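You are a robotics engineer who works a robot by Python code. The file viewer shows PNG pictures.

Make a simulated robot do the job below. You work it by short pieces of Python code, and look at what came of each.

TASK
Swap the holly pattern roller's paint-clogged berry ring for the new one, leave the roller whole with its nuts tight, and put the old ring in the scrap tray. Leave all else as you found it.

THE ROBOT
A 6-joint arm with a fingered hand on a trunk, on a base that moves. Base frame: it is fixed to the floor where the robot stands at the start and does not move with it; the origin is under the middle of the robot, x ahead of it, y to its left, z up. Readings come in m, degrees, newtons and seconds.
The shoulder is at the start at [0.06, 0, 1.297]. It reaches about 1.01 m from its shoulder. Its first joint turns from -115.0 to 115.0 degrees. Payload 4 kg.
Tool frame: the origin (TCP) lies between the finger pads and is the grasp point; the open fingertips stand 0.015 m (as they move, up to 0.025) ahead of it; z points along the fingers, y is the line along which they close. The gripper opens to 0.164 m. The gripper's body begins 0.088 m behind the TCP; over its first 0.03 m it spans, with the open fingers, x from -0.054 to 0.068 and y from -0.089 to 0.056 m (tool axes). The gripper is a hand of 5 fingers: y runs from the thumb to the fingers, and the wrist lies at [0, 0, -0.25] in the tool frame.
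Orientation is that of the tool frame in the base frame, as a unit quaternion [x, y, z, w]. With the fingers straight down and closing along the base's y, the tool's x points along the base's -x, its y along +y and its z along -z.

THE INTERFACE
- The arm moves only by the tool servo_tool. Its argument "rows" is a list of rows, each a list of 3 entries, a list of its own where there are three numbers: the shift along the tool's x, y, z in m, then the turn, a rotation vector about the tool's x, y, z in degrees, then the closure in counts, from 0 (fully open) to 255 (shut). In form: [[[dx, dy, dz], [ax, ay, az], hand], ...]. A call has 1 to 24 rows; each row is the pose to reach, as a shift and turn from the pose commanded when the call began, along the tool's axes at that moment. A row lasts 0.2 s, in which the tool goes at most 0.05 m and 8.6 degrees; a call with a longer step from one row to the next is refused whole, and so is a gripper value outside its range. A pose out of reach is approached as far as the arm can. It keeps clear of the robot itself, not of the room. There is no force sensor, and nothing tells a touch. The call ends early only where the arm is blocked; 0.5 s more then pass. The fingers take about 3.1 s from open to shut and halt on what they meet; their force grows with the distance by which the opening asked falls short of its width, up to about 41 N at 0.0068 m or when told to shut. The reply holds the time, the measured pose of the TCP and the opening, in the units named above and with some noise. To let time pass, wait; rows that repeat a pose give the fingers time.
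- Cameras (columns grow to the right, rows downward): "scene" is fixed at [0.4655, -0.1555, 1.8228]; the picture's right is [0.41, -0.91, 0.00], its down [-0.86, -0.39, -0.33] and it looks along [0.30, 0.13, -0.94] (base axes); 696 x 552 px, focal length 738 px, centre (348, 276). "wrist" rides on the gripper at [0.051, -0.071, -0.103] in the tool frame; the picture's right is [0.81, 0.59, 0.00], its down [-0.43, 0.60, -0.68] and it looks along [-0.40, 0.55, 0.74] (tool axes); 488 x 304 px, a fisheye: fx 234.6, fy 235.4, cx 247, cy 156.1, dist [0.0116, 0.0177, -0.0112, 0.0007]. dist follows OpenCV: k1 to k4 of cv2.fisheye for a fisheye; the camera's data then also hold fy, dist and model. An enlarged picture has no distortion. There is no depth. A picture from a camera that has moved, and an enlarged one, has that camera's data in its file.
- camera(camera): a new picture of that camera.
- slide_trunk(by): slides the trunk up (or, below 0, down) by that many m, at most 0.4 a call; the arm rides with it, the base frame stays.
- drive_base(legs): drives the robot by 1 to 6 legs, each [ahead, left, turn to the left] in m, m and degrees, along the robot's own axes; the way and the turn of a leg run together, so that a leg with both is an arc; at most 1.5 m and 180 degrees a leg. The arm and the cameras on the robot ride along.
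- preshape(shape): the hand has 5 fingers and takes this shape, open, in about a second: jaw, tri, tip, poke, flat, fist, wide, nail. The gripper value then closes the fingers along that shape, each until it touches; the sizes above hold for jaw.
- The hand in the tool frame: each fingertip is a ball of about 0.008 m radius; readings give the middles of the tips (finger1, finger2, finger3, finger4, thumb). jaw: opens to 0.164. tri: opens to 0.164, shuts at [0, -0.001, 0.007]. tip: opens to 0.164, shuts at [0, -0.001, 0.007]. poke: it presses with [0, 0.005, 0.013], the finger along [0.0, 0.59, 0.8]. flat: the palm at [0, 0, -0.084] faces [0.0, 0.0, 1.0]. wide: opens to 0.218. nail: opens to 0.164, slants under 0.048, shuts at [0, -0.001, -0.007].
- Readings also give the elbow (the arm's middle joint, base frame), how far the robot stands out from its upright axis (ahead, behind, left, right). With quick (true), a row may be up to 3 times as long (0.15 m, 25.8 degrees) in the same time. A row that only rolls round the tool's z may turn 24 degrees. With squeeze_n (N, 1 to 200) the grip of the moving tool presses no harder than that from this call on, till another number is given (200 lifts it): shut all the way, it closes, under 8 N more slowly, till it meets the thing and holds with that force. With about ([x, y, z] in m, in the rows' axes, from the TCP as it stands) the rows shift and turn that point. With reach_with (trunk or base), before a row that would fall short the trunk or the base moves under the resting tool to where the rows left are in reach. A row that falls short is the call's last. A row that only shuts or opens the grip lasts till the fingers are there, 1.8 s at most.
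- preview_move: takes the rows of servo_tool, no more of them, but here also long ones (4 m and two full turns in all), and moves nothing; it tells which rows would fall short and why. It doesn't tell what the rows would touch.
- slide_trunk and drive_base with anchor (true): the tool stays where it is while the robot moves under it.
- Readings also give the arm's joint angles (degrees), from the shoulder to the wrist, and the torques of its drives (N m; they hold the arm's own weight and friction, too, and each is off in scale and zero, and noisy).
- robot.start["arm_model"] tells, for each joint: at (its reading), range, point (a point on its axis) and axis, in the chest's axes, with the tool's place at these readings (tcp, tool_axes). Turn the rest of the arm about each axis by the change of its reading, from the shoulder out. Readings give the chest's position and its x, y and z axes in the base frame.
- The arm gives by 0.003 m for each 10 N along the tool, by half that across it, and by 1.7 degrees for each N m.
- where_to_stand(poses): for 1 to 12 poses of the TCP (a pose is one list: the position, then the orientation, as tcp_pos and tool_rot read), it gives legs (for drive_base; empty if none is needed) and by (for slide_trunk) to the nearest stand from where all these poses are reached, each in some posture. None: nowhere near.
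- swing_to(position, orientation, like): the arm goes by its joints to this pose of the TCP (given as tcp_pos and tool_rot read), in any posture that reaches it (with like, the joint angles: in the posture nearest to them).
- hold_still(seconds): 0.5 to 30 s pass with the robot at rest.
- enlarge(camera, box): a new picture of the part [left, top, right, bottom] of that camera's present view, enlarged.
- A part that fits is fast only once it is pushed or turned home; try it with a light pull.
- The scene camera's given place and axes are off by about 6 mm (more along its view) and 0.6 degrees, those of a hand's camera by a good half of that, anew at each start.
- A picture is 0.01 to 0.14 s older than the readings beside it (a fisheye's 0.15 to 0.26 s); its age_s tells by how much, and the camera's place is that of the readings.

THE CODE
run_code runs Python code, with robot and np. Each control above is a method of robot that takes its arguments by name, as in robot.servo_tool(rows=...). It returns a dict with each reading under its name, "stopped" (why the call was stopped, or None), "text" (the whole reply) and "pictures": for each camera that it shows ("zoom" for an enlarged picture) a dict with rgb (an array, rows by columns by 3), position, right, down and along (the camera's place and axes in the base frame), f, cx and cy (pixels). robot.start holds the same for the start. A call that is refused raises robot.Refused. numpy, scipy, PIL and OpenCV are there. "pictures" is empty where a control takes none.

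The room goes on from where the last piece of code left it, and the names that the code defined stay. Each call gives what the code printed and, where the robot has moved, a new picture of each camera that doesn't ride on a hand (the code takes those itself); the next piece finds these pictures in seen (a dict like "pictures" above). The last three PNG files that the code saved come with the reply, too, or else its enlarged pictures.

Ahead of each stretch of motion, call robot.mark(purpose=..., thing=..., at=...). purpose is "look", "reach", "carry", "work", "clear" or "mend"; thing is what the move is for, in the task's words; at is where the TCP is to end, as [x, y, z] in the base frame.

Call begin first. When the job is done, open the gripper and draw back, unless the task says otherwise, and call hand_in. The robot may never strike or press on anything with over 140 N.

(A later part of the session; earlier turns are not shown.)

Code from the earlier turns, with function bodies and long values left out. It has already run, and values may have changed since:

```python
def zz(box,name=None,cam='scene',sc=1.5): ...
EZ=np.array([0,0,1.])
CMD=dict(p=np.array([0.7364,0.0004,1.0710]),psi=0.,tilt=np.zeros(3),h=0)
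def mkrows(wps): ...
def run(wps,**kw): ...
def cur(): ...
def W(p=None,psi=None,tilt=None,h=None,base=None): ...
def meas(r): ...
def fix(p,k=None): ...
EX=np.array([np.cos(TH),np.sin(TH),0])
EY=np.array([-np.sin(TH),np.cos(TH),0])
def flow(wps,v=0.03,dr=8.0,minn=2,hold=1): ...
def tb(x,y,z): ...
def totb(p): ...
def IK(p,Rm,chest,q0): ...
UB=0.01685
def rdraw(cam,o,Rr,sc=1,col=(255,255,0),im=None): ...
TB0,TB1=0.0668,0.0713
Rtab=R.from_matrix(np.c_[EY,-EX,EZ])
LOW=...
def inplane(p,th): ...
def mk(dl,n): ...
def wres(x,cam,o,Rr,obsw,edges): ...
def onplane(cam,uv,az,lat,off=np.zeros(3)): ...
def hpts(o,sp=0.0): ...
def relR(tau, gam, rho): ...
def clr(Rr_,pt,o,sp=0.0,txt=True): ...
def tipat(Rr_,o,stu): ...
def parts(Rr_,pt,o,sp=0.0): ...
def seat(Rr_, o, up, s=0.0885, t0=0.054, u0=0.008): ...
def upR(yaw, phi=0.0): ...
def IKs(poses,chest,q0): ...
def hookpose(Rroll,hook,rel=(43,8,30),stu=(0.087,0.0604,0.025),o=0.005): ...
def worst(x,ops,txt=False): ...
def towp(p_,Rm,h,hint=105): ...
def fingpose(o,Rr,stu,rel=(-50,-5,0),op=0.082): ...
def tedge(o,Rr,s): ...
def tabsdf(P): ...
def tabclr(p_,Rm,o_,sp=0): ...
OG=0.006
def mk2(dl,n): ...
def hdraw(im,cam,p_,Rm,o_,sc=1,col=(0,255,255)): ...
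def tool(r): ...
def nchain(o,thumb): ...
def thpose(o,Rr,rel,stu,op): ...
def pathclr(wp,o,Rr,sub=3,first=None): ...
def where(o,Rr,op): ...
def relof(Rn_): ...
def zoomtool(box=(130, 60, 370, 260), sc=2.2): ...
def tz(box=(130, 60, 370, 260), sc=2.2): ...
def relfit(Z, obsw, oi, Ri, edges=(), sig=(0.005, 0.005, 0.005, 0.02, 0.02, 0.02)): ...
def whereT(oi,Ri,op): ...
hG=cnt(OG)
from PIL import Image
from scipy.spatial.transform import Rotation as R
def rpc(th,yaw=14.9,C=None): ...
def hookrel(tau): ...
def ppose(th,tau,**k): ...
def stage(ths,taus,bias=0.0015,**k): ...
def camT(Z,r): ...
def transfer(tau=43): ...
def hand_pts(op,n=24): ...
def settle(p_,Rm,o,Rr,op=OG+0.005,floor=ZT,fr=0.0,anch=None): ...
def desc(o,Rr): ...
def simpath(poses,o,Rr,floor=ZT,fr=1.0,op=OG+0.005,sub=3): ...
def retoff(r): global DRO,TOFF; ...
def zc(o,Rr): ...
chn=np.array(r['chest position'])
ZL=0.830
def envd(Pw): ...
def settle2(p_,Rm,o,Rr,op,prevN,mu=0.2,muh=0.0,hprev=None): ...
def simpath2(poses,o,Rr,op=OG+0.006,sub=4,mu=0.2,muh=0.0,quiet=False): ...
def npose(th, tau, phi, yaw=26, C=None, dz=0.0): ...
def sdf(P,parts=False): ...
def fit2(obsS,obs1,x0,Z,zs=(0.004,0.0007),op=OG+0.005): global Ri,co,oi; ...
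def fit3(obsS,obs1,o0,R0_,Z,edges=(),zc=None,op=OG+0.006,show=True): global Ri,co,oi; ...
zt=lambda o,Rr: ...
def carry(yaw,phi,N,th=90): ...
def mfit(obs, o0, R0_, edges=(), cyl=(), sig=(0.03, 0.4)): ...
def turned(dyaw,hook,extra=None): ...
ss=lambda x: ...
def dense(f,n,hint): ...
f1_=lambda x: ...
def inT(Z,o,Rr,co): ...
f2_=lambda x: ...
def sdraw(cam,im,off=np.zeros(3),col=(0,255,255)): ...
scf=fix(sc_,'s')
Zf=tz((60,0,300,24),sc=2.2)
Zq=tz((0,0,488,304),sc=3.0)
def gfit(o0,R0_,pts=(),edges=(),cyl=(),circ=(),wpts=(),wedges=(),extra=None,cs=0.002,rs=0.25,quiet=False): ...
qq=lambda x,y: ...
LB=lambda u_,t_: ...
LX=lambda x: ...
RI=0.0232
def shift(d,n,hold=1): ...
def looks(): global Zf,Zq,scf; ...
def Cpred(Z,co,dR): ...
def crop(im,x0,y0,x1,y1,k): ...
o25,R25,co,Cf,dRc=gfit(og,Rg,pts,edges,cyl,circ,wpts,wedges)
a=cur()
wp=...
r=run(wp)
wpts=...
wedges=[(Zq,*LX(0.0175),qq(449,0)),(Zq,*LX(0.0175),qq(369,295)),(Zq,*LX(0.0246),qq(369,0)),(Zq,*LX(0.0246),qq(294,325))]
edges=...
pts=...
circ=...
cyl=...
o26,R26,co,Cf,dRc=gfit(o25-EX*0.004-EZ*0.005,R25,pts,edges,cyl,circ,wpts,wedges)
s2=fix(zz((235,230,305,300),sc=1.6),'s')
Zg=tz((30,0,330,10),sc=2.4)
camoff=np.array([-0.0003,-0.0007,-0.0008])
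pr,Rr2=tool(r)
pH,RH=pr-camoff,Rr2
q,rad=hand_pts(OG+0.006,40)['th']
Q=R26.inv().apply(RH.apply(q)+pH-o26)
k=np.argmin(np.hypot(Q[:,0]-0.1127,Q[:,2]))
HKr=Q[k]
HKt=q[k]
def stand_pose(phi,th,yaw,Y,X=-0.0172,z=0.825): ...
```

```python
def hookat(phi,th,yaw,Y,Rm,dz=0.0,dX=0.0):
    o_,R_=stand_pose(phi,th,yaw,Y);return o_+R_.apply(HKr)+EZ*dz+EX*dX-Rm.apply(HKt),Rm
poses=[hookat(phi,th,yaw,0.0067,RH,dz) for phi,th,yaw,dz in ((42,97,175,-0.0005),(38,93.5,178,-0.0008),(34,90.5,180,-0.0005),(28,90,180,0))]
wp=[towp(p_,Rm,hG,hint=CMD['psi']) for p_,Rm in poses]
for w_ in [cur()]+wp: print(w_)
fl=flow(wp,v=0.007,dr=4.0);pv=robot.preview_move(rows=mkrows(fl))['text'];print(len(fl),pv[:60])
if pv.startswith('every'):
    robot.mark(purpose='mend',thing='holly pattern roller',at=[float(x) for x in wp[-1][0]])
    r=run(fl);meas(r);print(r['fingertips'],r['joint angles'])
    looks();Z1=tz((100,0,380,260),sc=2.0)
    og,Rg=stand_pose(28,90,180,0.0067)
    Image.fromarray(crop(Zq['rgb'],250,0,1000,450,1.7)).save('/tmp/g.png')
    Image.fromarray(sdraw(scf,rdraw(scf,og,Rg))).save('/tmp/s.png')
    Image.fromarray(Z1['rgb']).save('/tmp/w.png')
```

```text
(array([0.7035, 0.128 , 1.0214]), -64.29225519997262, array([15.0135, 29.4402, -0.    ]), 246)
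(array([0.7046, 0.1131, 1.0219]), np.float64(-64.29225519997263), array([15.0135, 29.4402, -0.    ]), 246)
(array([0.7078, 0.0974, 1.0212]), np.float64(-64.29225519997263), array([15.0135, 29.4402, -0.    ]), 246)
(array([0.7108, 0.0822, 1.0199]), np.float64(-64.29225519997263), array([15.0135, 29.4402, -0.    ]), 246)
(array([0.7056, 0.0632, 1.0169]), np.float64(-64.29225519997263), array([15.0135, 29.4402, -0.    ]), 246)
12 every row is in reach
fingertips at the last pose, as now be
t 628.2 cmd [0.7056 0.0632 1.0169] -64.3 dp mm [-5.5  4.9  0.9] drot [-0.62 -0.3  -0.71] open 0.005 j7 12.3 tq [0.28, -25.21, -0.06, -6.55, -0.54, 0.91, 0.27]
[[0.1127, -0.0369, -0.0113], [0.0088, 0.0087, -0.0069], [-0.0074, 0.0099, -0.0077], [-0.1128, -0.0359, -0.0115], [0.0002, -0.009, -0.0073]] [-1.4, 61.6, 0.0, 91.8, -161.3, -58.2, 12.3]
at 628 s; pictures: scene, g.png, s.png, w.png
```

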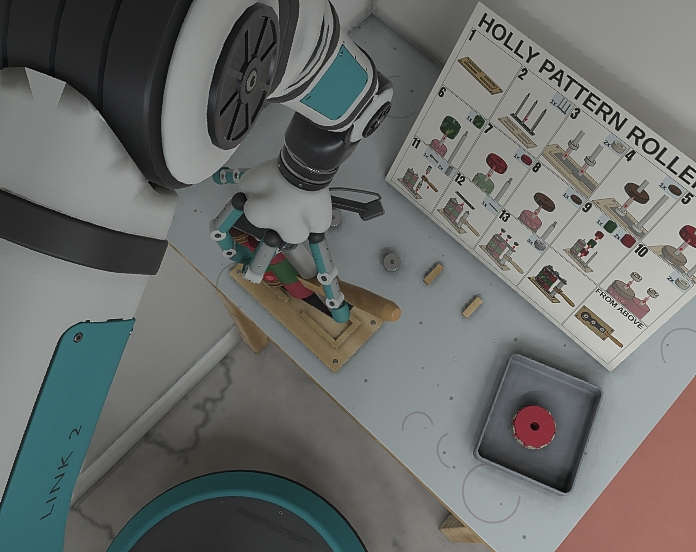

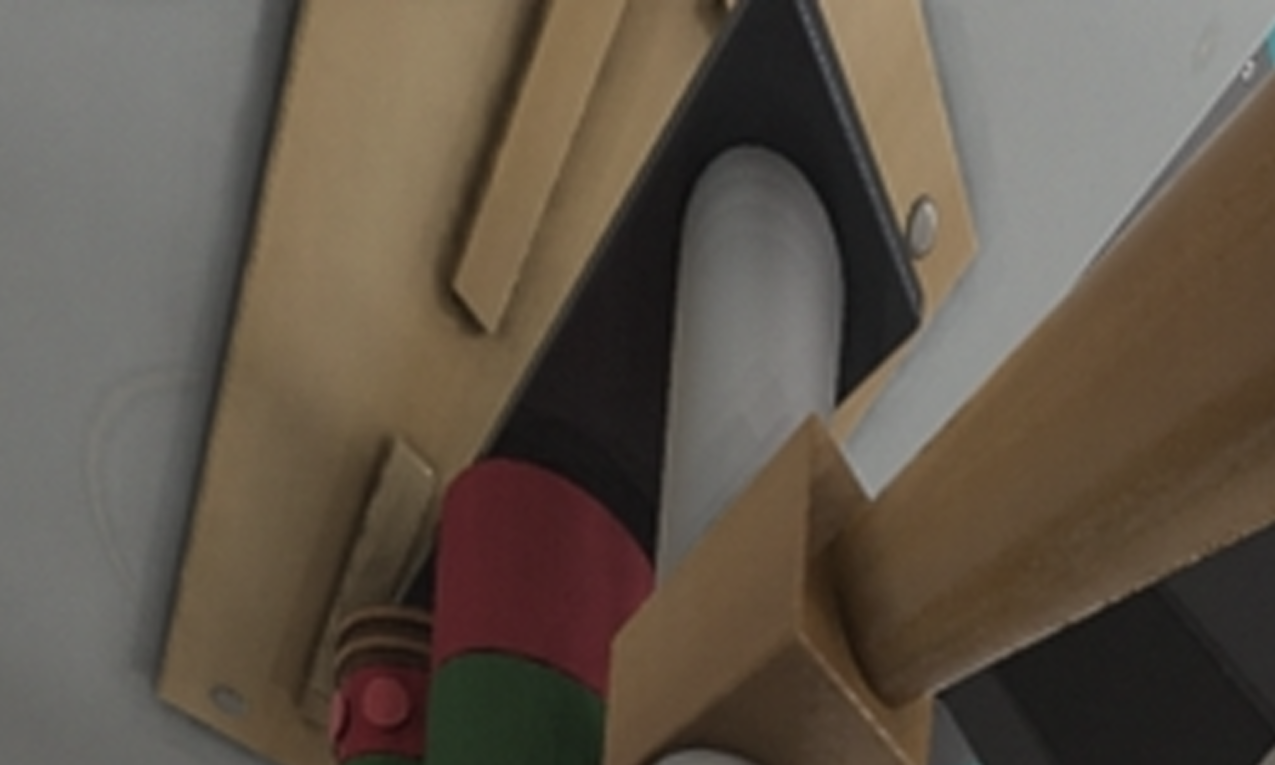

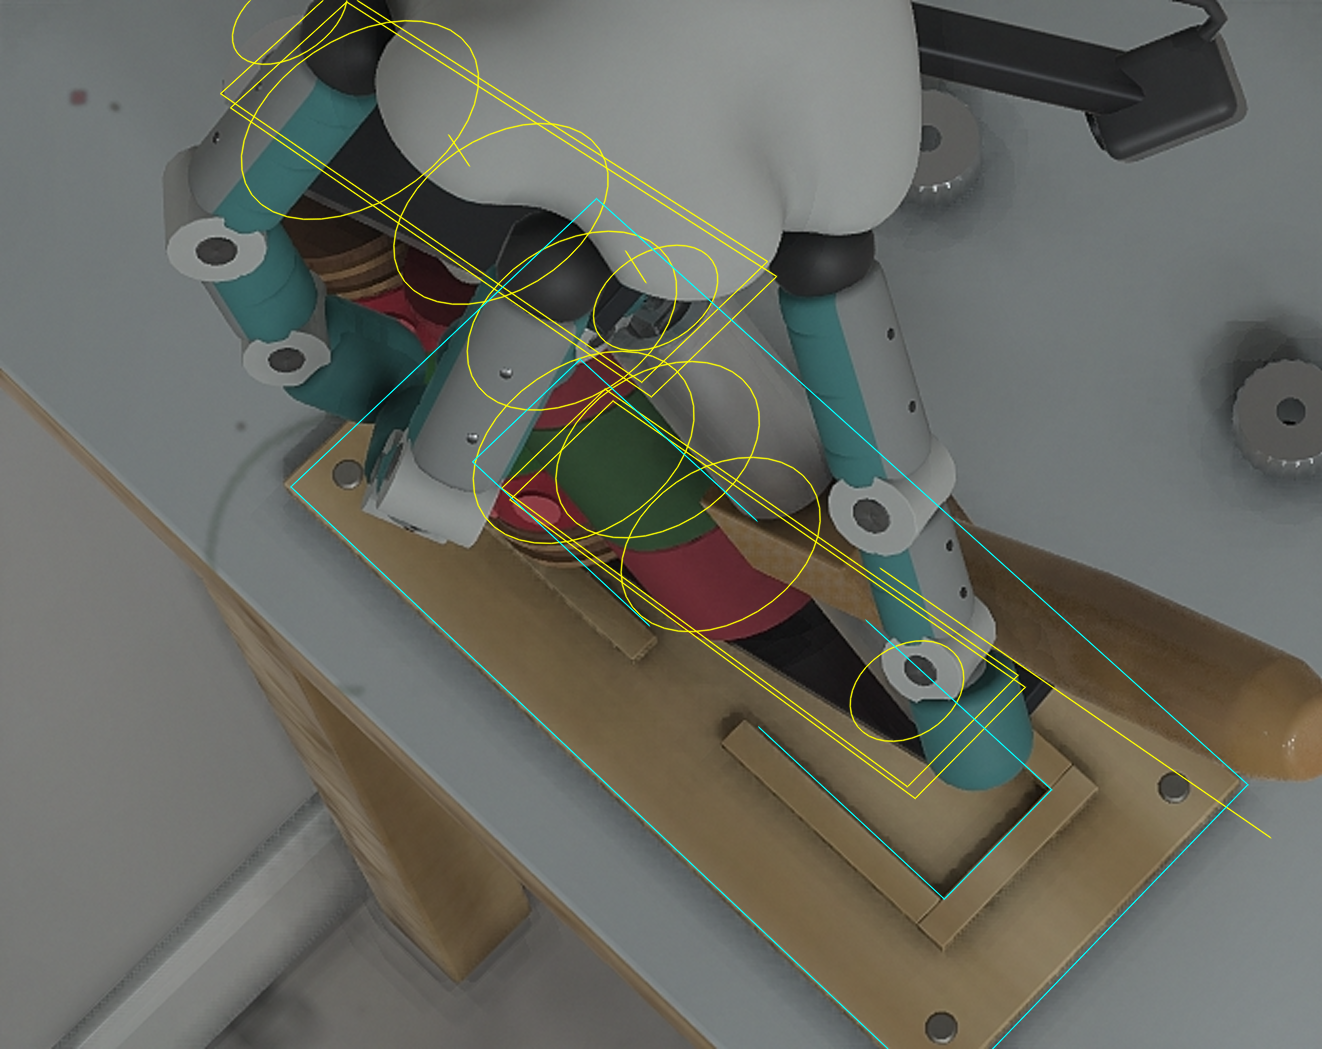

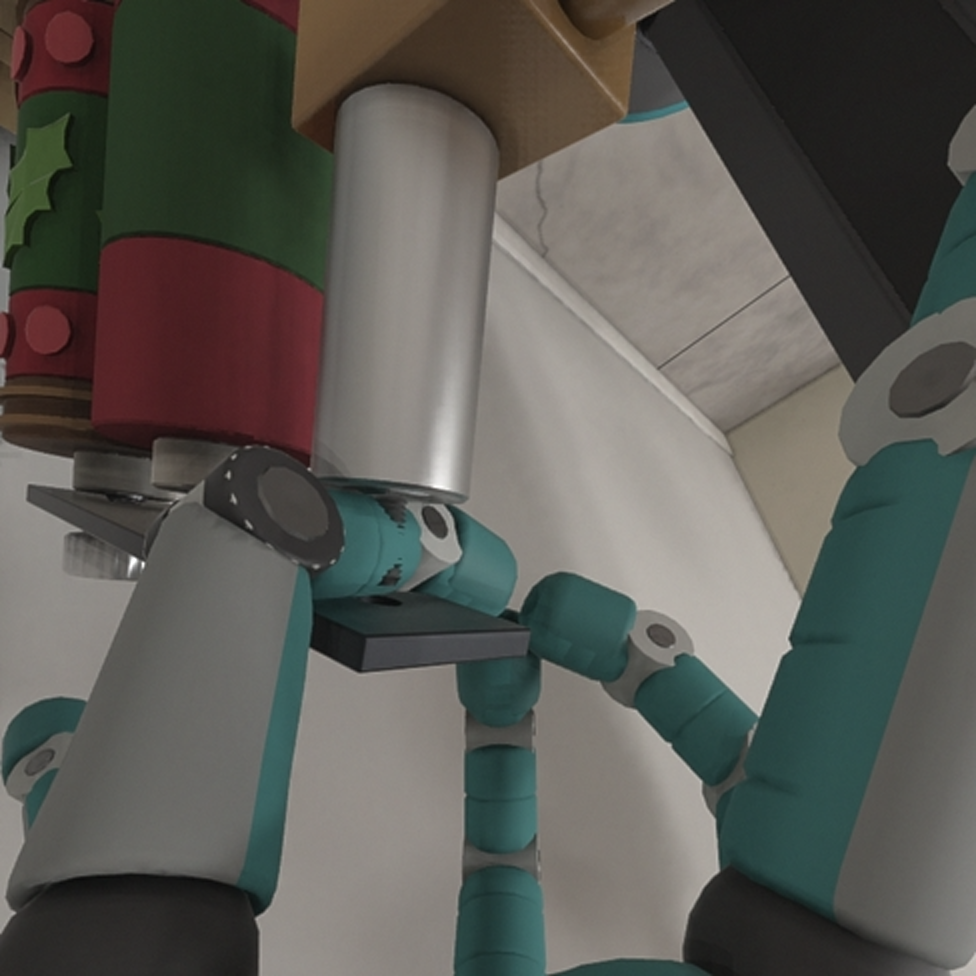

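```python
wpts=[(Zq,tb(0.0378,0.0387,0.826),qq(226,697)),(Zq,tb(0.0493,0.048,0.825),qq(158,692)),(Zq,tb(-0.0385,-0.1523,0.826),qq(923,227)),(Zq,tb(0.0246,-0.0712,ZL),qq(453,287)),(Zq,tb(0.0175,-0.0712,ZL),qq(490,333)),(Zq,tb(0.0246,-0.0425,ZL),qq(395,437)),(Zq,tb(0.0175,-0.0425,ZL),qq(433,473))]
wedges=[]
edges=[(Zq,*LB(-UB,-TB1),qq(735,0)),(Zq,*LB(-UB,-TB1),qq(480,450)),(Zq,*LB(-UB,-TB1),qq(403,590)),(Zq,(0.1317,-TB0,-UB),(0.1317,-TB0,UB),qq(800,5)),(scf,*LB(UB,-TB1),(760,662)),(scf,*LB(UB,-TB1),(900,748))]
pts=[(Zq,(0.1317,-TB0,UB),qq(917,320)),(scf,(0.1317,-TB1,-UB),(1052,687)),(Z1,(0,0.0668,0),(118,492))]
circ=[(Z1,0.0524,RI,0.0222,p) for p in ((140,235),(240,251),(315,286))]+[(Z1,0.1127,0.013,TB0,p) for p in ((330,476),(400,483),(455,493))]+[(scf,0.0524,RI,-0.0222,p) for p in ((660,551),(705,536))]+[(Zq,0.1127,0.013,-TB0,qq(750,144))]
cyl=[(Z1,0.0524,RI,p) for p in ((110,50),(92,420))]+[(Z1,0.1127,0.013,p) for p in ((336,120),(313,465),(498,160),(469,490))]+[(Zq,0.1127,0.013,qq(*p)) for p in ((680,250),(843,300))]
o27,R27,co,Cf,dRc=gfit(og,Rg,pts,edges,cyl,circ,wpts,wedges)
Image.fromarray(crop(sdraw(Cf(Zq),rdraw(Cf(Zq),o27,R27)),250,0,1000,500,1.7)).save('/tmp/g.png')
Image.fromarray(sdraw(scf,rdraw(scf,o27,R27))).save('/tmp/s.png')
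pr,Rr2=tool(r);Q=R27.inv().apply(Rr2.apply(q)+pr-co-o27);print((Q[[0,20,39,49,60,79]]*1000).round(1),relof(R27.inv()*Rr2).round(1))
```

```text
cost 21.4 co [-0.6 -1.6 -2.2] [ 0.06 -0.06  0.05] [ 0.4  1.7  4.8 -5.6  2.4  1.2 -0.1  1.4  2.5 -0.2 -1.3 -2.8  0.1 -0.4 -0.9 -1.2 -0.3 -0.8 -0.7 -0.3  0.9  0.7  0.4 -0.7 -0.   0.1  0.3 -0.3 -0.2  0.   0.4  0.  -0.2 -0.3 -0.3  0.3 -0.9  0.2 -0.6
  0.7  0.7 -0.   0.8]
yaw -177.8 phi 31.0 th 92.6 far [array([ 0.0224, -0.1318,  0.9035]), array([-0.0112, -0.1338,  0.9022])] near [array([ 0.0175, -0.0028,  0.8258]), array([-0.0161, -0.0048,  0.8246])]
[[101.1  79.6  22.1]
 [100.8  75.8  11.9]
 [100.5  72.1   2.2]
 [102.9  73.7  -4.8]
 [106.   75.8 -13.3]
 [111.2  79.3 -28. ]] [41.8 11.6 31.5]
at 628 s; pictures: g.png, s.png
```

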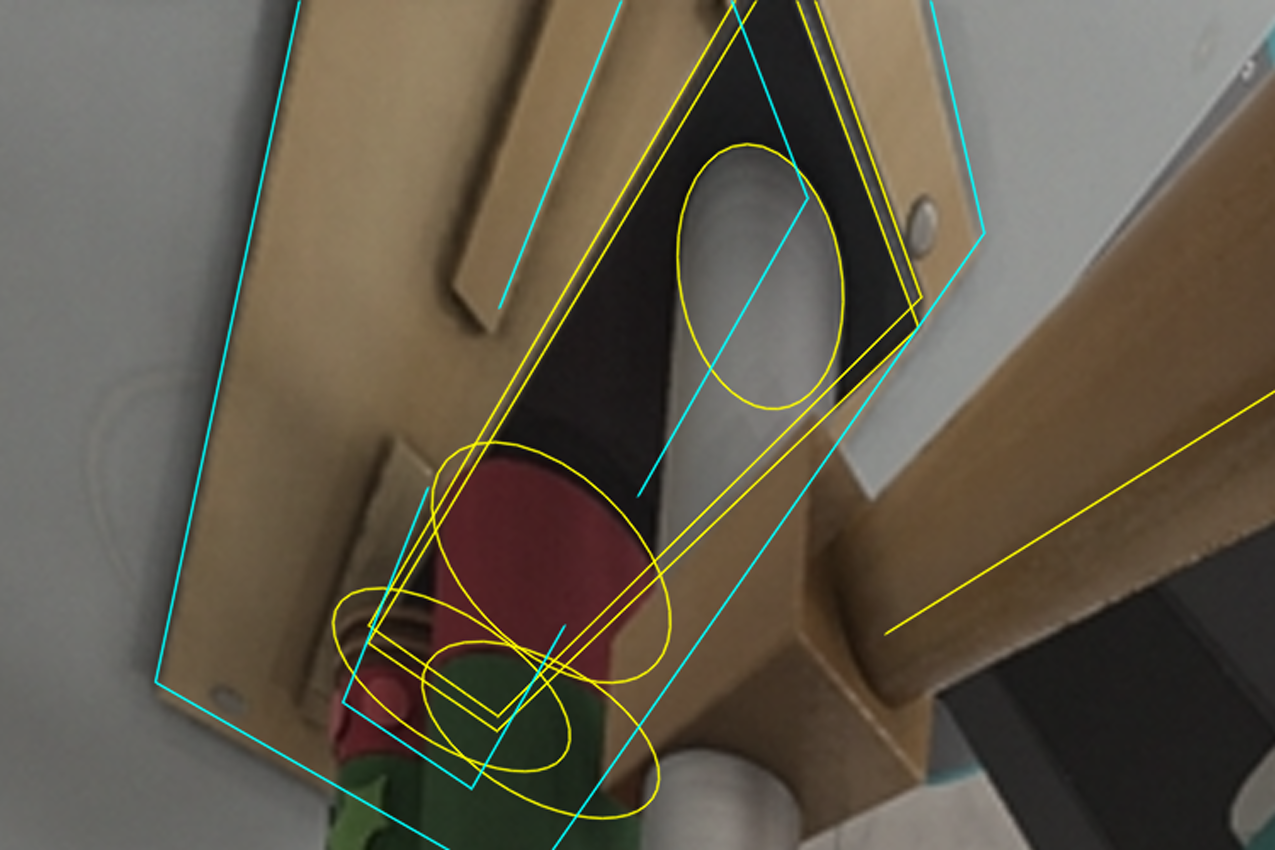

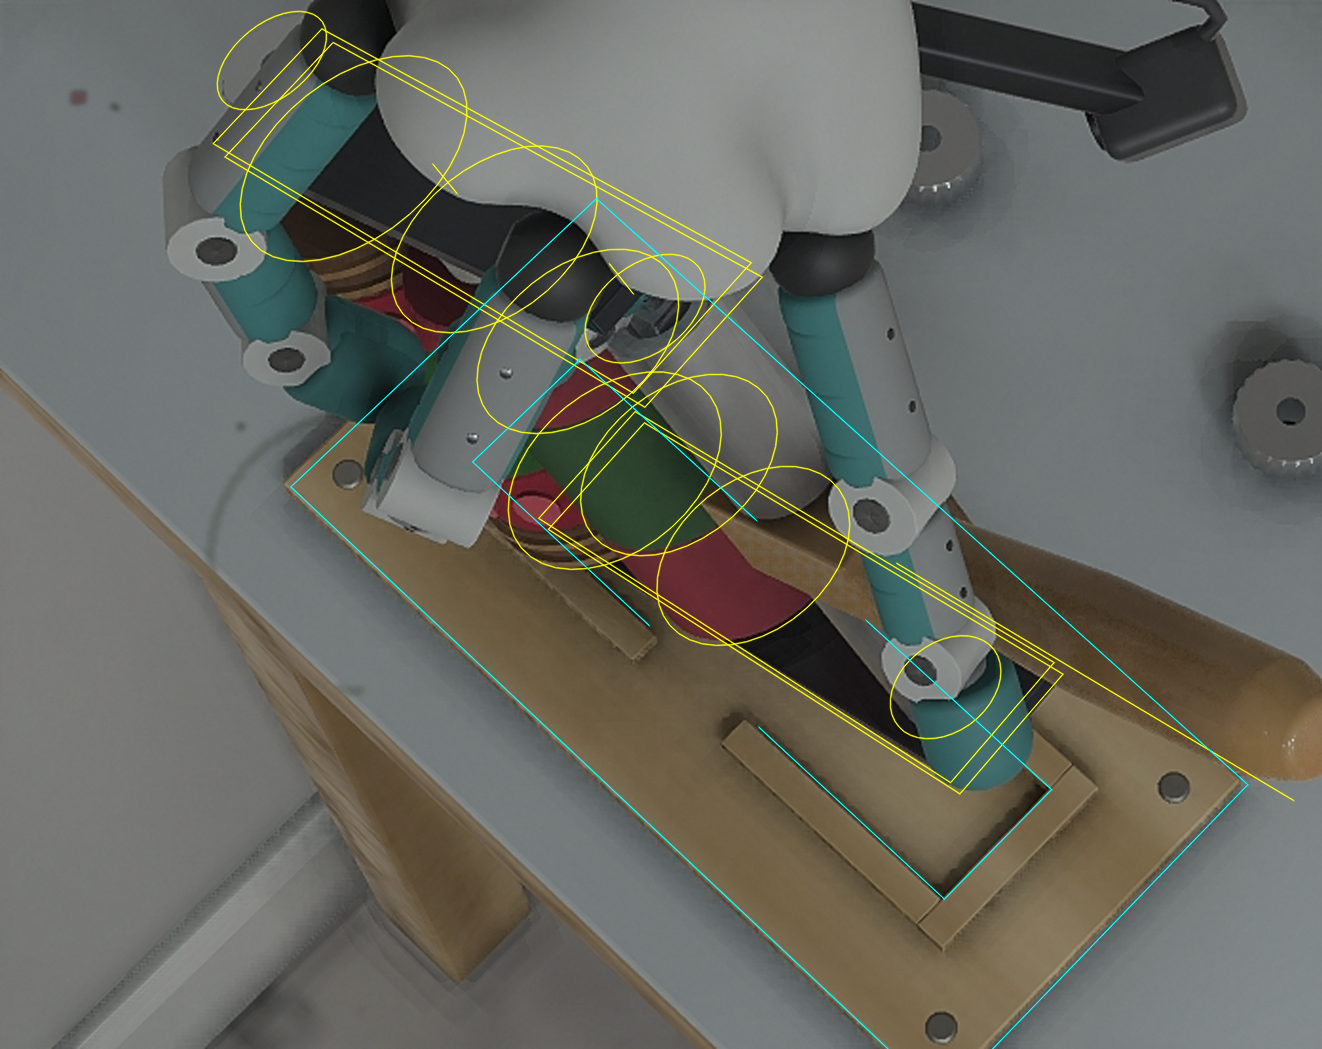

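```python
camoff=co.copy();retoff(r)
pr,Rr2=tool(r);pH,RH=pr-camoff,Rr2
HKr=R27.inv().apply(RH.apply(HKt)+pH-o27);print(HKr,totb(pH+RH.apply(HKt)))
def hookrelat(phi,Y,rel,dz=0.0,dX=0.0,hk=None,th=90,yaw=180):
    o_,R_=stand_pose(phi,th,yaw,Y);Rm=R_*relR(*rel);p_=o_+R_.apply(HKr if hk is None else hk)+EZ*dz+EX*dX-Rm.apply(HKt)
    return p_,Rm,o_,R_
L3=[(25,-0.003,(41,12,30),0.002),(19,0.002,(41,13,28),0.003),(13,0.012,(40,14,26),0.003),(8,0.0205,(39,15,24),0.003)]
poses=[]
for phi,Y,rel,dz in L3:
    p_,Rm,o_,R_=hookrelat(phi,Y,rel,dz);poses.append((p_,Rm));print(totb(p_+Rm.apply(HKt)).round(4),clr(R_.inv()*Rm,R_.inv().apply(p_-o_),OG+0.004))
for q_,c in IKs(poses,chn,r['joint angles']): print(q_,c)
for rel in ((35,18,18),(35,20,14),(30,18,12),(28,16,13)):
    p_,Rm,o_,R_=hookrelat(0,0.019,rel);print(rel,IK(p_,Rm,chn,r['joint angles']),clr(R_.inv()*Rm,R_.inv().apply(p_-o_),OG+0.004))
```

```text
TOFF [-4.8  6.5  3. ] DRO [-0.62 -0.3  -0.71]
[ 0.1029  0.0737 -0.0048] [ 0.0001 -0.0335  1.0124]
[ 0.0044 -0.0522  1.01  ] f1 han 19.1 | f2 top 28.9 | f3 top 32.2 | f4 nut0 30.8 | th top -6.6 tube -2.1 st2 -2.0
[ 0.0044 -0.0661  1.0048] f1 han 23.0 | f2 top 29.9 | f3 top 32.9 | f4 nut0 28.4 | th top -5.6 st2 -2.1 tube -1.1
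[ 0.0044 -0.0742  0.9968] f1 han 26.4 | f2 top 30.2 | f3 top 32.5 | f4 nut0 24.9 | th top -5.6 st2 -1.8 tube -1.1
[ 0.0044 -0.0801  0.9886] f1 han 29.8 | f2 top 30.3 | f3 top 31.9 | f4 nut0 21.5 | th top -5.7 st2 -1.5 tube -1.2
[   2.3   62.2    0.    92.  -156.9  -59.1    7.6] 0.0
[   5.4   62.6    0.    93.2 -154.   -58.6    1.7] 0.0
[   7.9   63.5    0.    94.1 -150.6  -57.3   -4.1] 0.0
[   9.8   64.5    0.    94.6 -147.7  -56.4   -8.5] 0.0
(35, 18, 18) (array([  13.2,   65.8,    0. ,   96.6, -144.1,  -52.1,  -12.9]), np.float64(0.0)) f1 han 38.7 | f2 top 28.2 | f3 top 27.3 | f4 nut0 10.5 | th top -9.3 tube -4.8 st2 -1.0
(35, 20, 14) (array([  12. ,   65.4,    0. ,   96.4, -146. ,  -51.4,   -6.6]), np.float64(0.0)) f1 top 42.4 | f2 top 28.2 | f3 top 26.3 | f4 nut0 9.1 | th top -9.3 tube -4.8 st2 -1.0
(30, 18, 12) (array([  10.2,   63.3,    0. ,   99.6, -147.1,  -45.4,   -5.4]), np.float64(0.0)) f1 top 42.9 | f2 top 27.2 | f3 top 24.7 | f4 nut0 4.8 | th top -10.0 tube -5.5 st2 -1.0
(28, 16, 13) (array([  10.1,   62.7,    0. ,  101. , -146.5,  -43.2,   -8.2]), np.float64(0.0)) f1 han 41.5 | f2 top 26.9 | f3 top 24.7 | f4 nut0 2.1 | th top -10.3 tube -5.8 st2 -1.0
at 628 s; pictures: none, as the robot has not moved
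```

```python
wp=[towp(p_,Rm,hG,hint=CMD['psi']) for p_,Rm in poses]
for w_ in [cur()]+wp: print(w_)
fl=flow(wp,v=0.006,dr=3.0);pv=robot.preview_move(rows=mkrows(fl))['text'];print(len(fl),pv[:60])
if pv.startswith('every'):
    robot.mark(purpose='mend',thing='holly pattern roller',at=[float(x) for x in wp[-1][0]])
    r=run(fl);meas(r);print(r['fingertips'],r['joint angles'])
    looks();Z1=tz((100,0,380,260),sc=2.0)
    og,Rg=stand_pose(8,90,180,0.0185)
    Image.fromarray(crop(Zq['rgb'],250,0,1000,500,1.7)).save('/tmp/g.png')
    Image.fromarray(sdraw(scf,rdraw(scf,og,Rg))).save('/tmp/s.png')
    Image.fromarray(Z1['rgb']).save('/tmp/w.png')
```

```text
(array([0.7056, 0.0632, 1.0169]), -64.29225519997263, array([15.0135, 29.4402, -0.    ]), np.float64(246.0))
(array([0.705 , 0.0462, 1.0163]), np.float64(-61.56476761618492), array([21.2921, 28.5685, -0.    ]), 246)
(array([0.7006, 0.0333, 1.0117]), np.float64(-61.71330816155374), array([25.2556, 27.1575, -0.    ]), 246)
(array([0.6981, 0.0259, 1.0036]), np.float64(-61.71265789184307), array([28.8308, 24.9491, -0.    ]), 246)
(array([0.6965, 0.0209, 0.9953]), np.float64(-61.33920738744741), array([31.5963, 23.0567, -0.    ]), 246)
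11 every row is in reach
fingertips at the last pose, as now be
t 630.7 cmd [0.6965 0.0209 0.9953] -61.3 dp mm [-5.  -0.   5.9] drot [ 0.49  0.2  -0.39] open 0.0052 j7 -8.2 tq [-2.4, -21.57, -0.27, -5.91, 1.27, 1.91, -0.01]
[[0.1127, -0.0369, -0.0113], [0.0088, 0.0087, -0.0069], [-0.0074, 0.0099, -0.0077], [-0.1128, -0.0359, -0.0115], [-0.001, -0.0087, -0.0085]] [10.4, 63.6, 0.0, 95.5, -148.4, -55.3, -8.2]
at 631 s; pictures: scene, g.png, s.png, w.png
```

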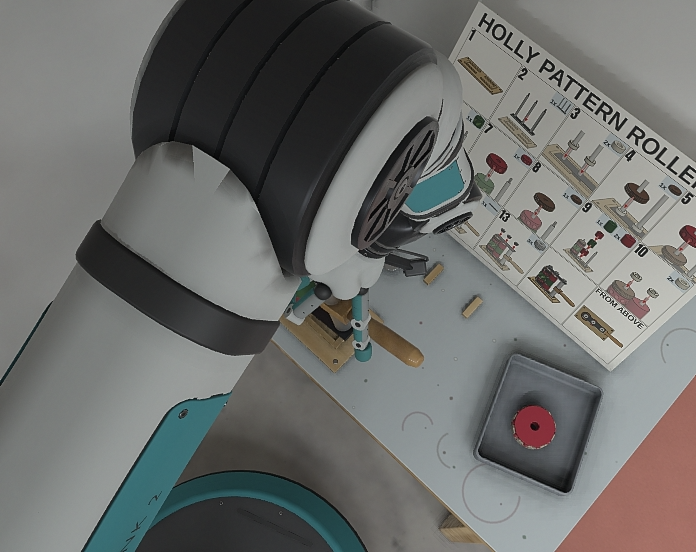

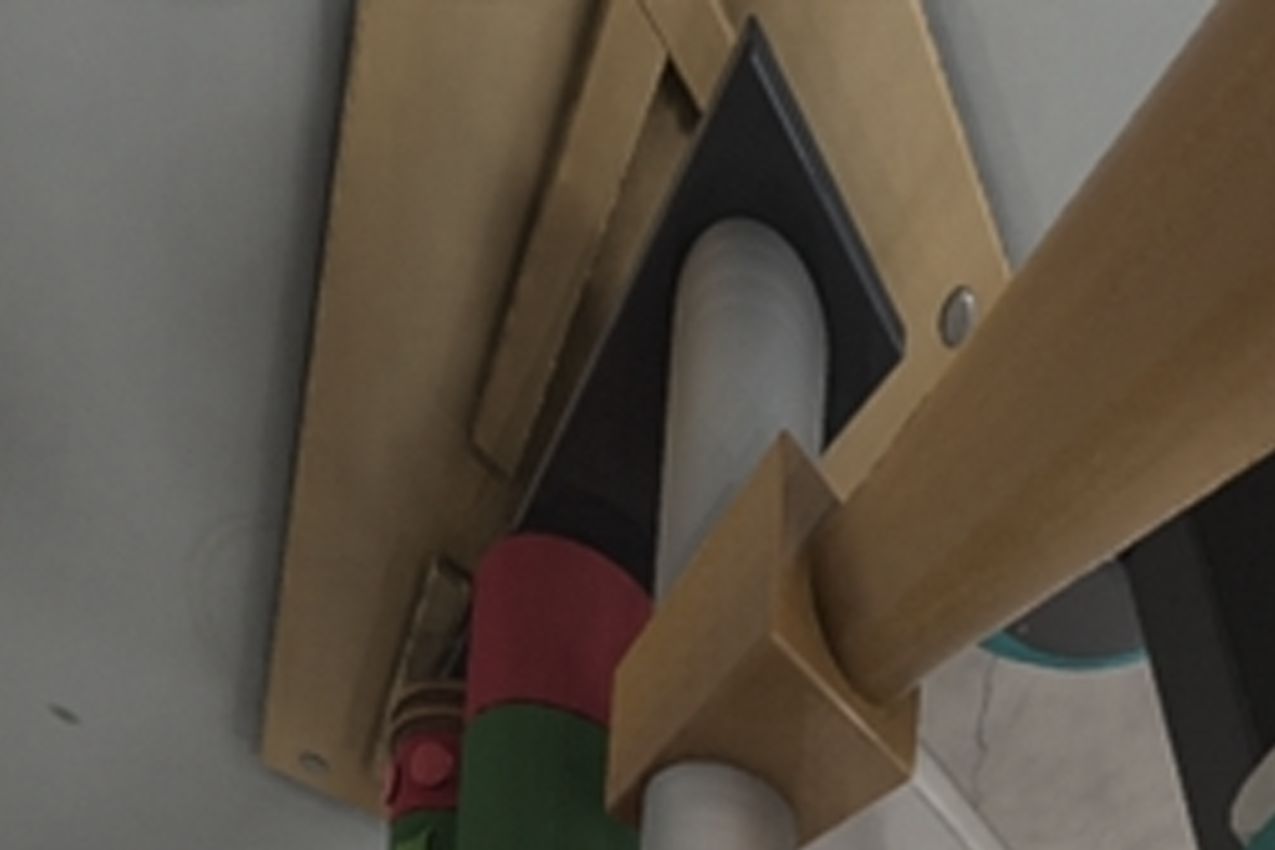

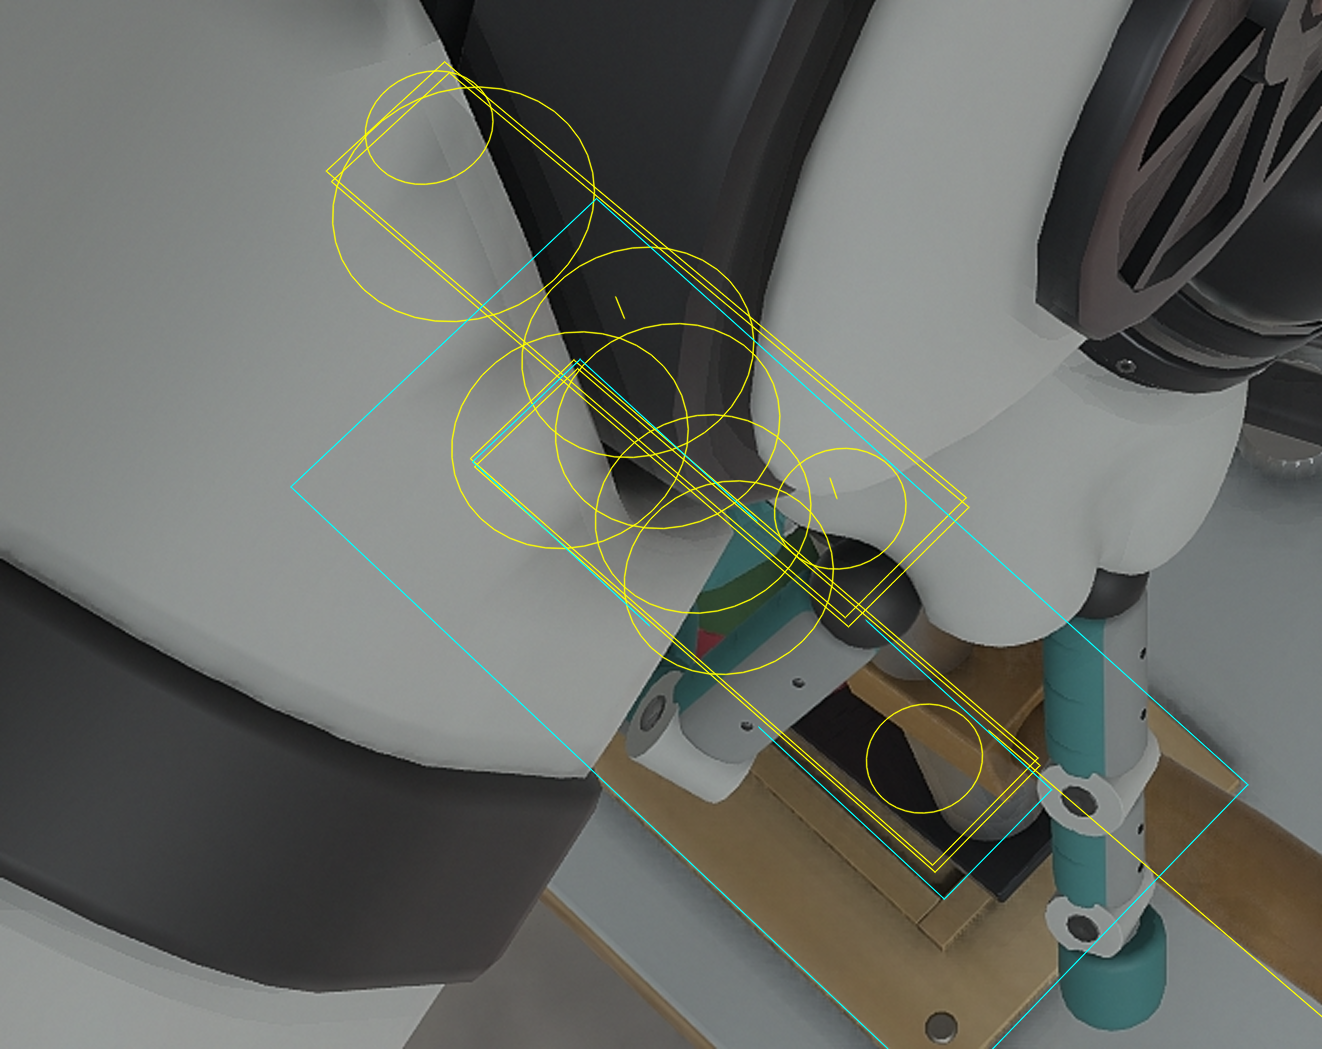

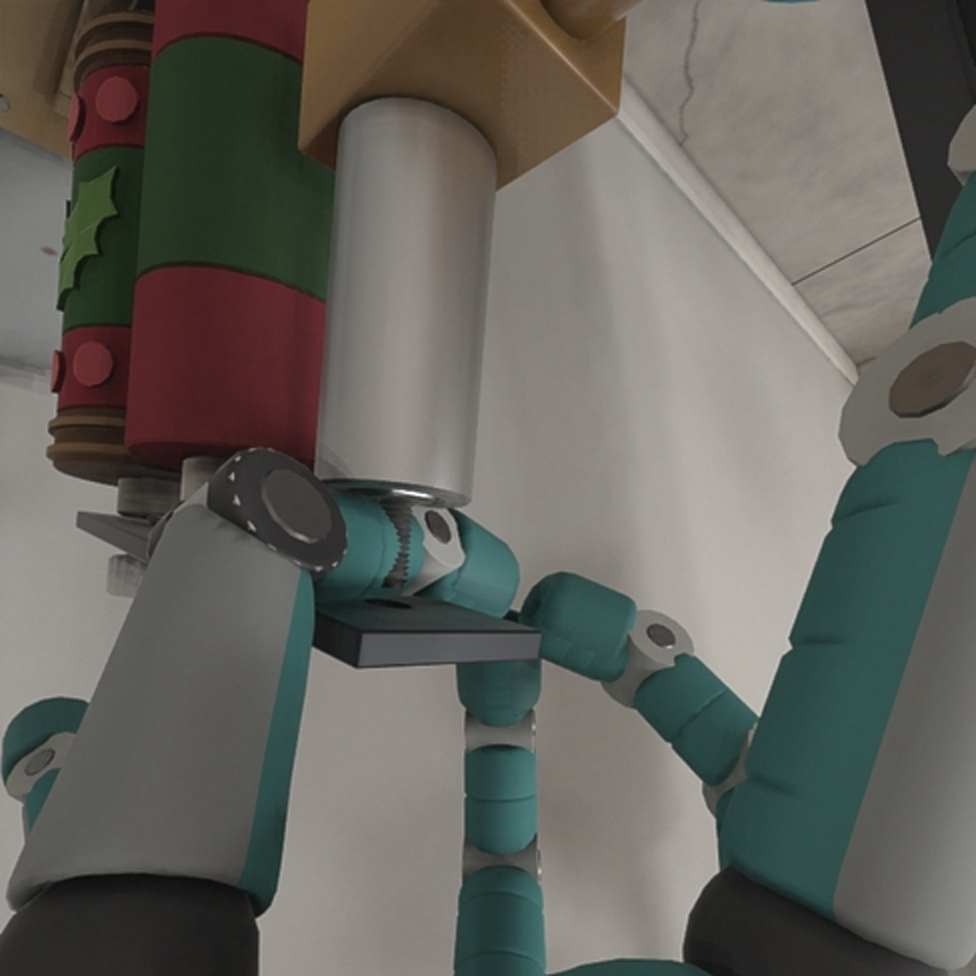

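```python
wpts=[(Zq,tb(0.0378,0.0387,0.826),qq(313,763)),(Zq,tb(0.0493,0.048,0.825),qq(262,762)),(Zq,tb(-0.0385,-0.1523,0.826),qq(958,316)),(Zq,tb(0.0246,-0.0712,ZL),qq(472,440)),(Zq,tb(0.0175,-0.0712,ZL),qq(512,480)),(Zq,tb(0.0246,-0.0425,ZL),qq(437,555)),(Zq,tb(0.0175,-0.1326,ZL),qq(669,55))]
edges=[(Zq,*LB(-UB,-TB1),qq(600,345)),(Zq,*LB(-UB,-TB1),qq(513,525)),(scf,*LB(UB,-TB1),(800,742)),(scf,*LB(UB,-TB1),(940,853))]
pts=[(Zq,(0.1317,-TB0,UB),qq(901,360)),(Zq,(0.1317,-TB1,UB),qq(906,335)),(Zq,(0.1317,-TB0,-UB),qq(753,50)),(Zq,(0.1317,-TB1,-UB),qq(752,14)),(scf,(0.1317,-TB1,UB),(1001,903)),(scf,(0.1317,-TB0,UB),(998,895))]
circ=[(Z1,0.0524,RI,0.0222,p) for p in ((170,264),(250,272),(315,293))]+[(Z1,0.0524,RI,-0.0222,p) for p in ((200,34),(270,48))]+[(Z1,0.1127,0.013,TB0,p) for p in ((330,481),(400,484),(460,494))]+[(Zq,0.1127,0.013,-TB0,qq(740,217)),(scf,0.1127,0.013,-TB0,(995,840))]
cyl=[(Z1,0.0524,RI,p) for p in ((150,70),(126,440))]+[(Z1,0.1127,0.013,p) for p in ((339,130),(315,470),(496,170),(472,490))]+[(Zq,0.1127,0.013,qq(*p)) for p in ((672,330),(828,370))]
o28,R28,co,Cf,dRc=gfit(*stand_pose(14,90,180,0.0),pts,edges,cyl,circ,wpts,[])
Image.fromarray(crop(sdraw(Cf(Zq),rdraw(Cf(Zq),o28,R28)),250,0,1000,500,1.7)).save('/tmp/g.png')
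Image.fromarray(sdraw(scf,rdraw(scf,o28,R28))).save('/tmp/s.png')
pr,Rr2=tool(r);Q=R28.inv().apply(Rr2.apply(q)+pr-co-o28);print((Q[[0,20,39,49,60,79]]*1000).round(1),relof(R28.inv()*Rr2).round(1),totb(pr-co+Rr2.apply(HKt)))
```

```text
cost 9.7 co [ 0.1 -0.4 -2.2] [-0.08  0.15  0.16] [ 0.5 -0.1 -0.2 -0.6 -0.7 -0.2 -0.1 -0.3 -0.2  0.2 -0.6 -0.   0.8  0.4  1.  -0.3  0.6  0.4 -1.1 -0.9 -0.3 -0.6  0.2 -0.4 -0.3  0.1 -0.7  0.1  0.6  0.2  0.1 -0.3 -0.9  0.8  0.3  0.   0.  -1.  -0.2
  0.5  1.2  0.4  0.1 -1.2  0.   3.8 -0.5 -0.5]
yaw -179.4 phi 14.6 th 89.9 far [array([ 0.0183, -0.1488,  0.8627]), array([-0.0154, -0.1491,  0.8627])] near [array([ 0.0168, -0.0029,  0.8247]), array([-0.0169, -0.0033,  0.8248])]
[[ 99.5  77.3  21.4]
 [100.3  73.6  11.1]
 [101.1  70.1   1.4]
 [104.2  72.   -5.3]
 [108.   74.4 -13.4]
 [114.6  78.4 -27.4]] [39.9 16.4 29.7] [ 0.0064 -0.0862  0.9945]
at 631 s; pictures: g.png, s.png
```

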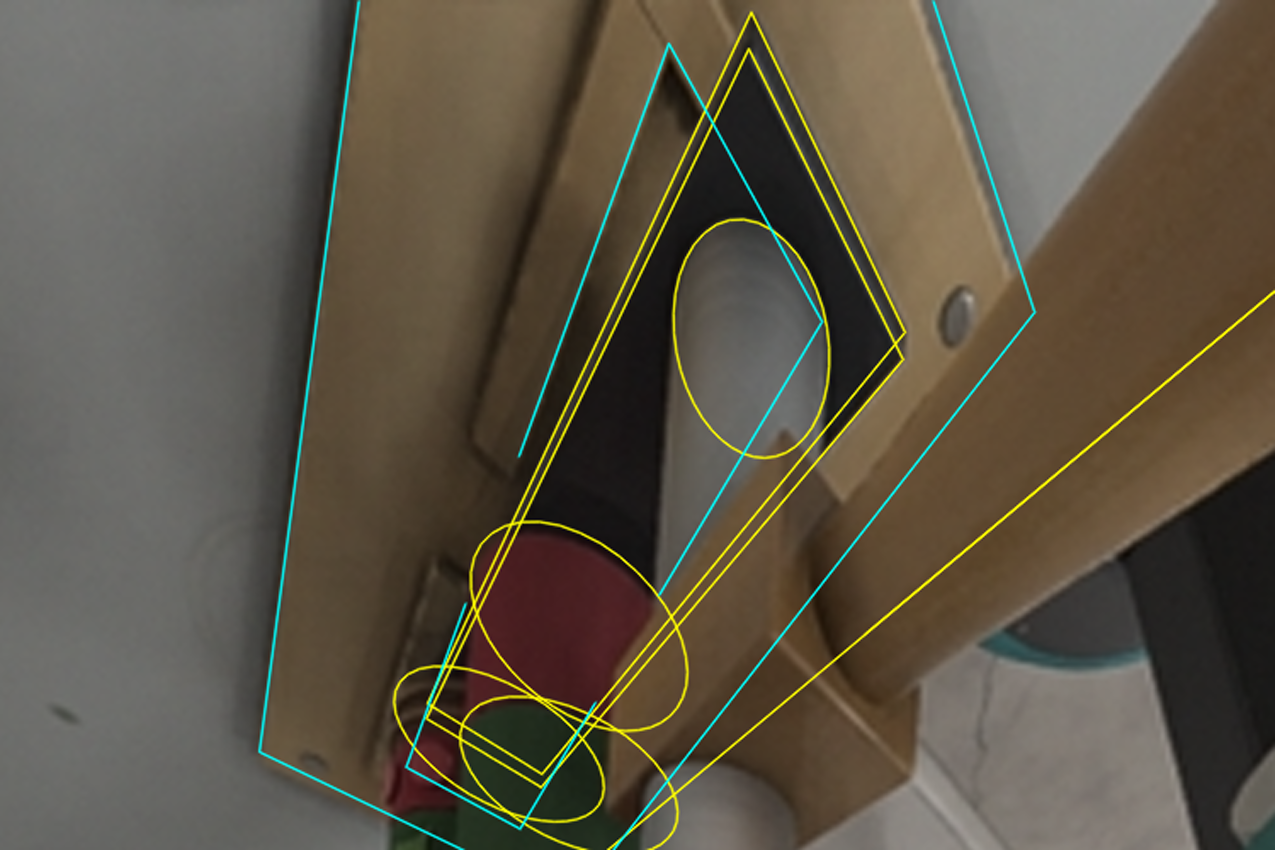

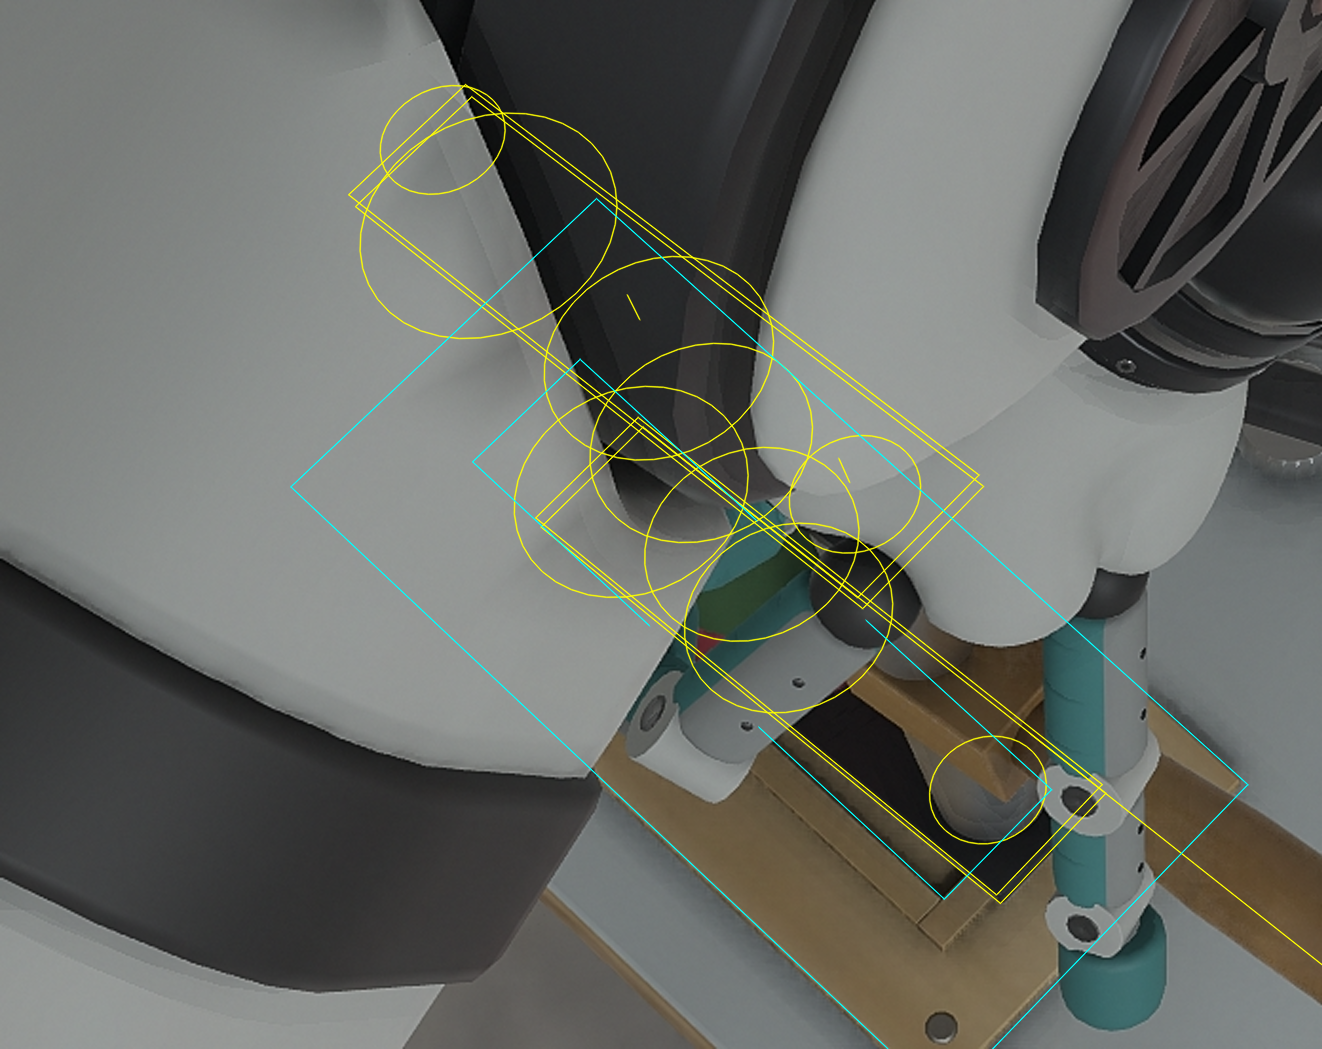

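```python
camoff=np.array([0.0,-0.0008,-0.0022]);pr,Rr2=tool(r);RH=Rr2
DPF=np.array([-0.005,0.0045,-0.0005])   # reading minus command with a light load
def hookcmd(X,Y,z,Rm=None):
    # command that puts the hook there if nothing pushes back
    Rm=Rm or RH;return tb(X,Y,z)-Rm.apply(HKt)+camoff-DPF
print('commanded hook now',totb(CMD['p']+DPF-camoff+RH.apply(HKt)))
wp=[W(hookcmd(0.0046,-0.003-L*np.sin(np.radians(a)),0.825+L*np.cos(np.radians(a)))) for a,L in ((28,0.183),(32,0.1845),(36.5,0.184))]
fl=flow(wp,v=0.006);robot.mark(purpose='mend',thing='holly pattern roller',at=[float(x) for x in wp[-1][0]])
r=run(fl);meas(r);print(r['fingertips'],r['joint angles']);pr,Rr2=tool(r);print('hook',totb(pr-camoff+Rr2.apply(HKt)))
looks();Z1=tz((100,0,380,260),sc=2.0)
Image.fromarray(crop(Zq['rgb'],250,0,1000,500,1.7)).save('/tmp/g.png')
Image.fromarray(sdraw(scf,rdraw(scf,*stand_pose(4,90,180,-0.003)))).save('/tmp/s.png')
Image.fromarray(Z1['rgb']).save('/tmp/w.png')
```

```text
commanded hook now [ 0.0048 -0.0816  0.9881]
t 632.5 cmd [ 0.6862 -0.0081  0.9801] -61.3 dp mm [-5.6  2.5  3.3] drot [-0.63 -0.49 -0.69] open 0.0059 j7 -10.8 tq [-1.16, -24.13, -0.08, -6.11, 0.48, 1.89, 0.15]
[[0.1127, -0.0369, -0.0113], [0.0088, 0.0087, -0.0069], [-0.0074, 0.0099, -0.0077], [-0.1128, -0.0359, -0.0115], [0.0002, -0.0081, -0.0087]] [14.0, 66.3, 0.0, 93.9, -150.1, -56.1, -10.8]
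hook [ 0.0046 -0.1142  0.9758]
at 633 s; pictures: scene, g.png, s.png, w.png
```

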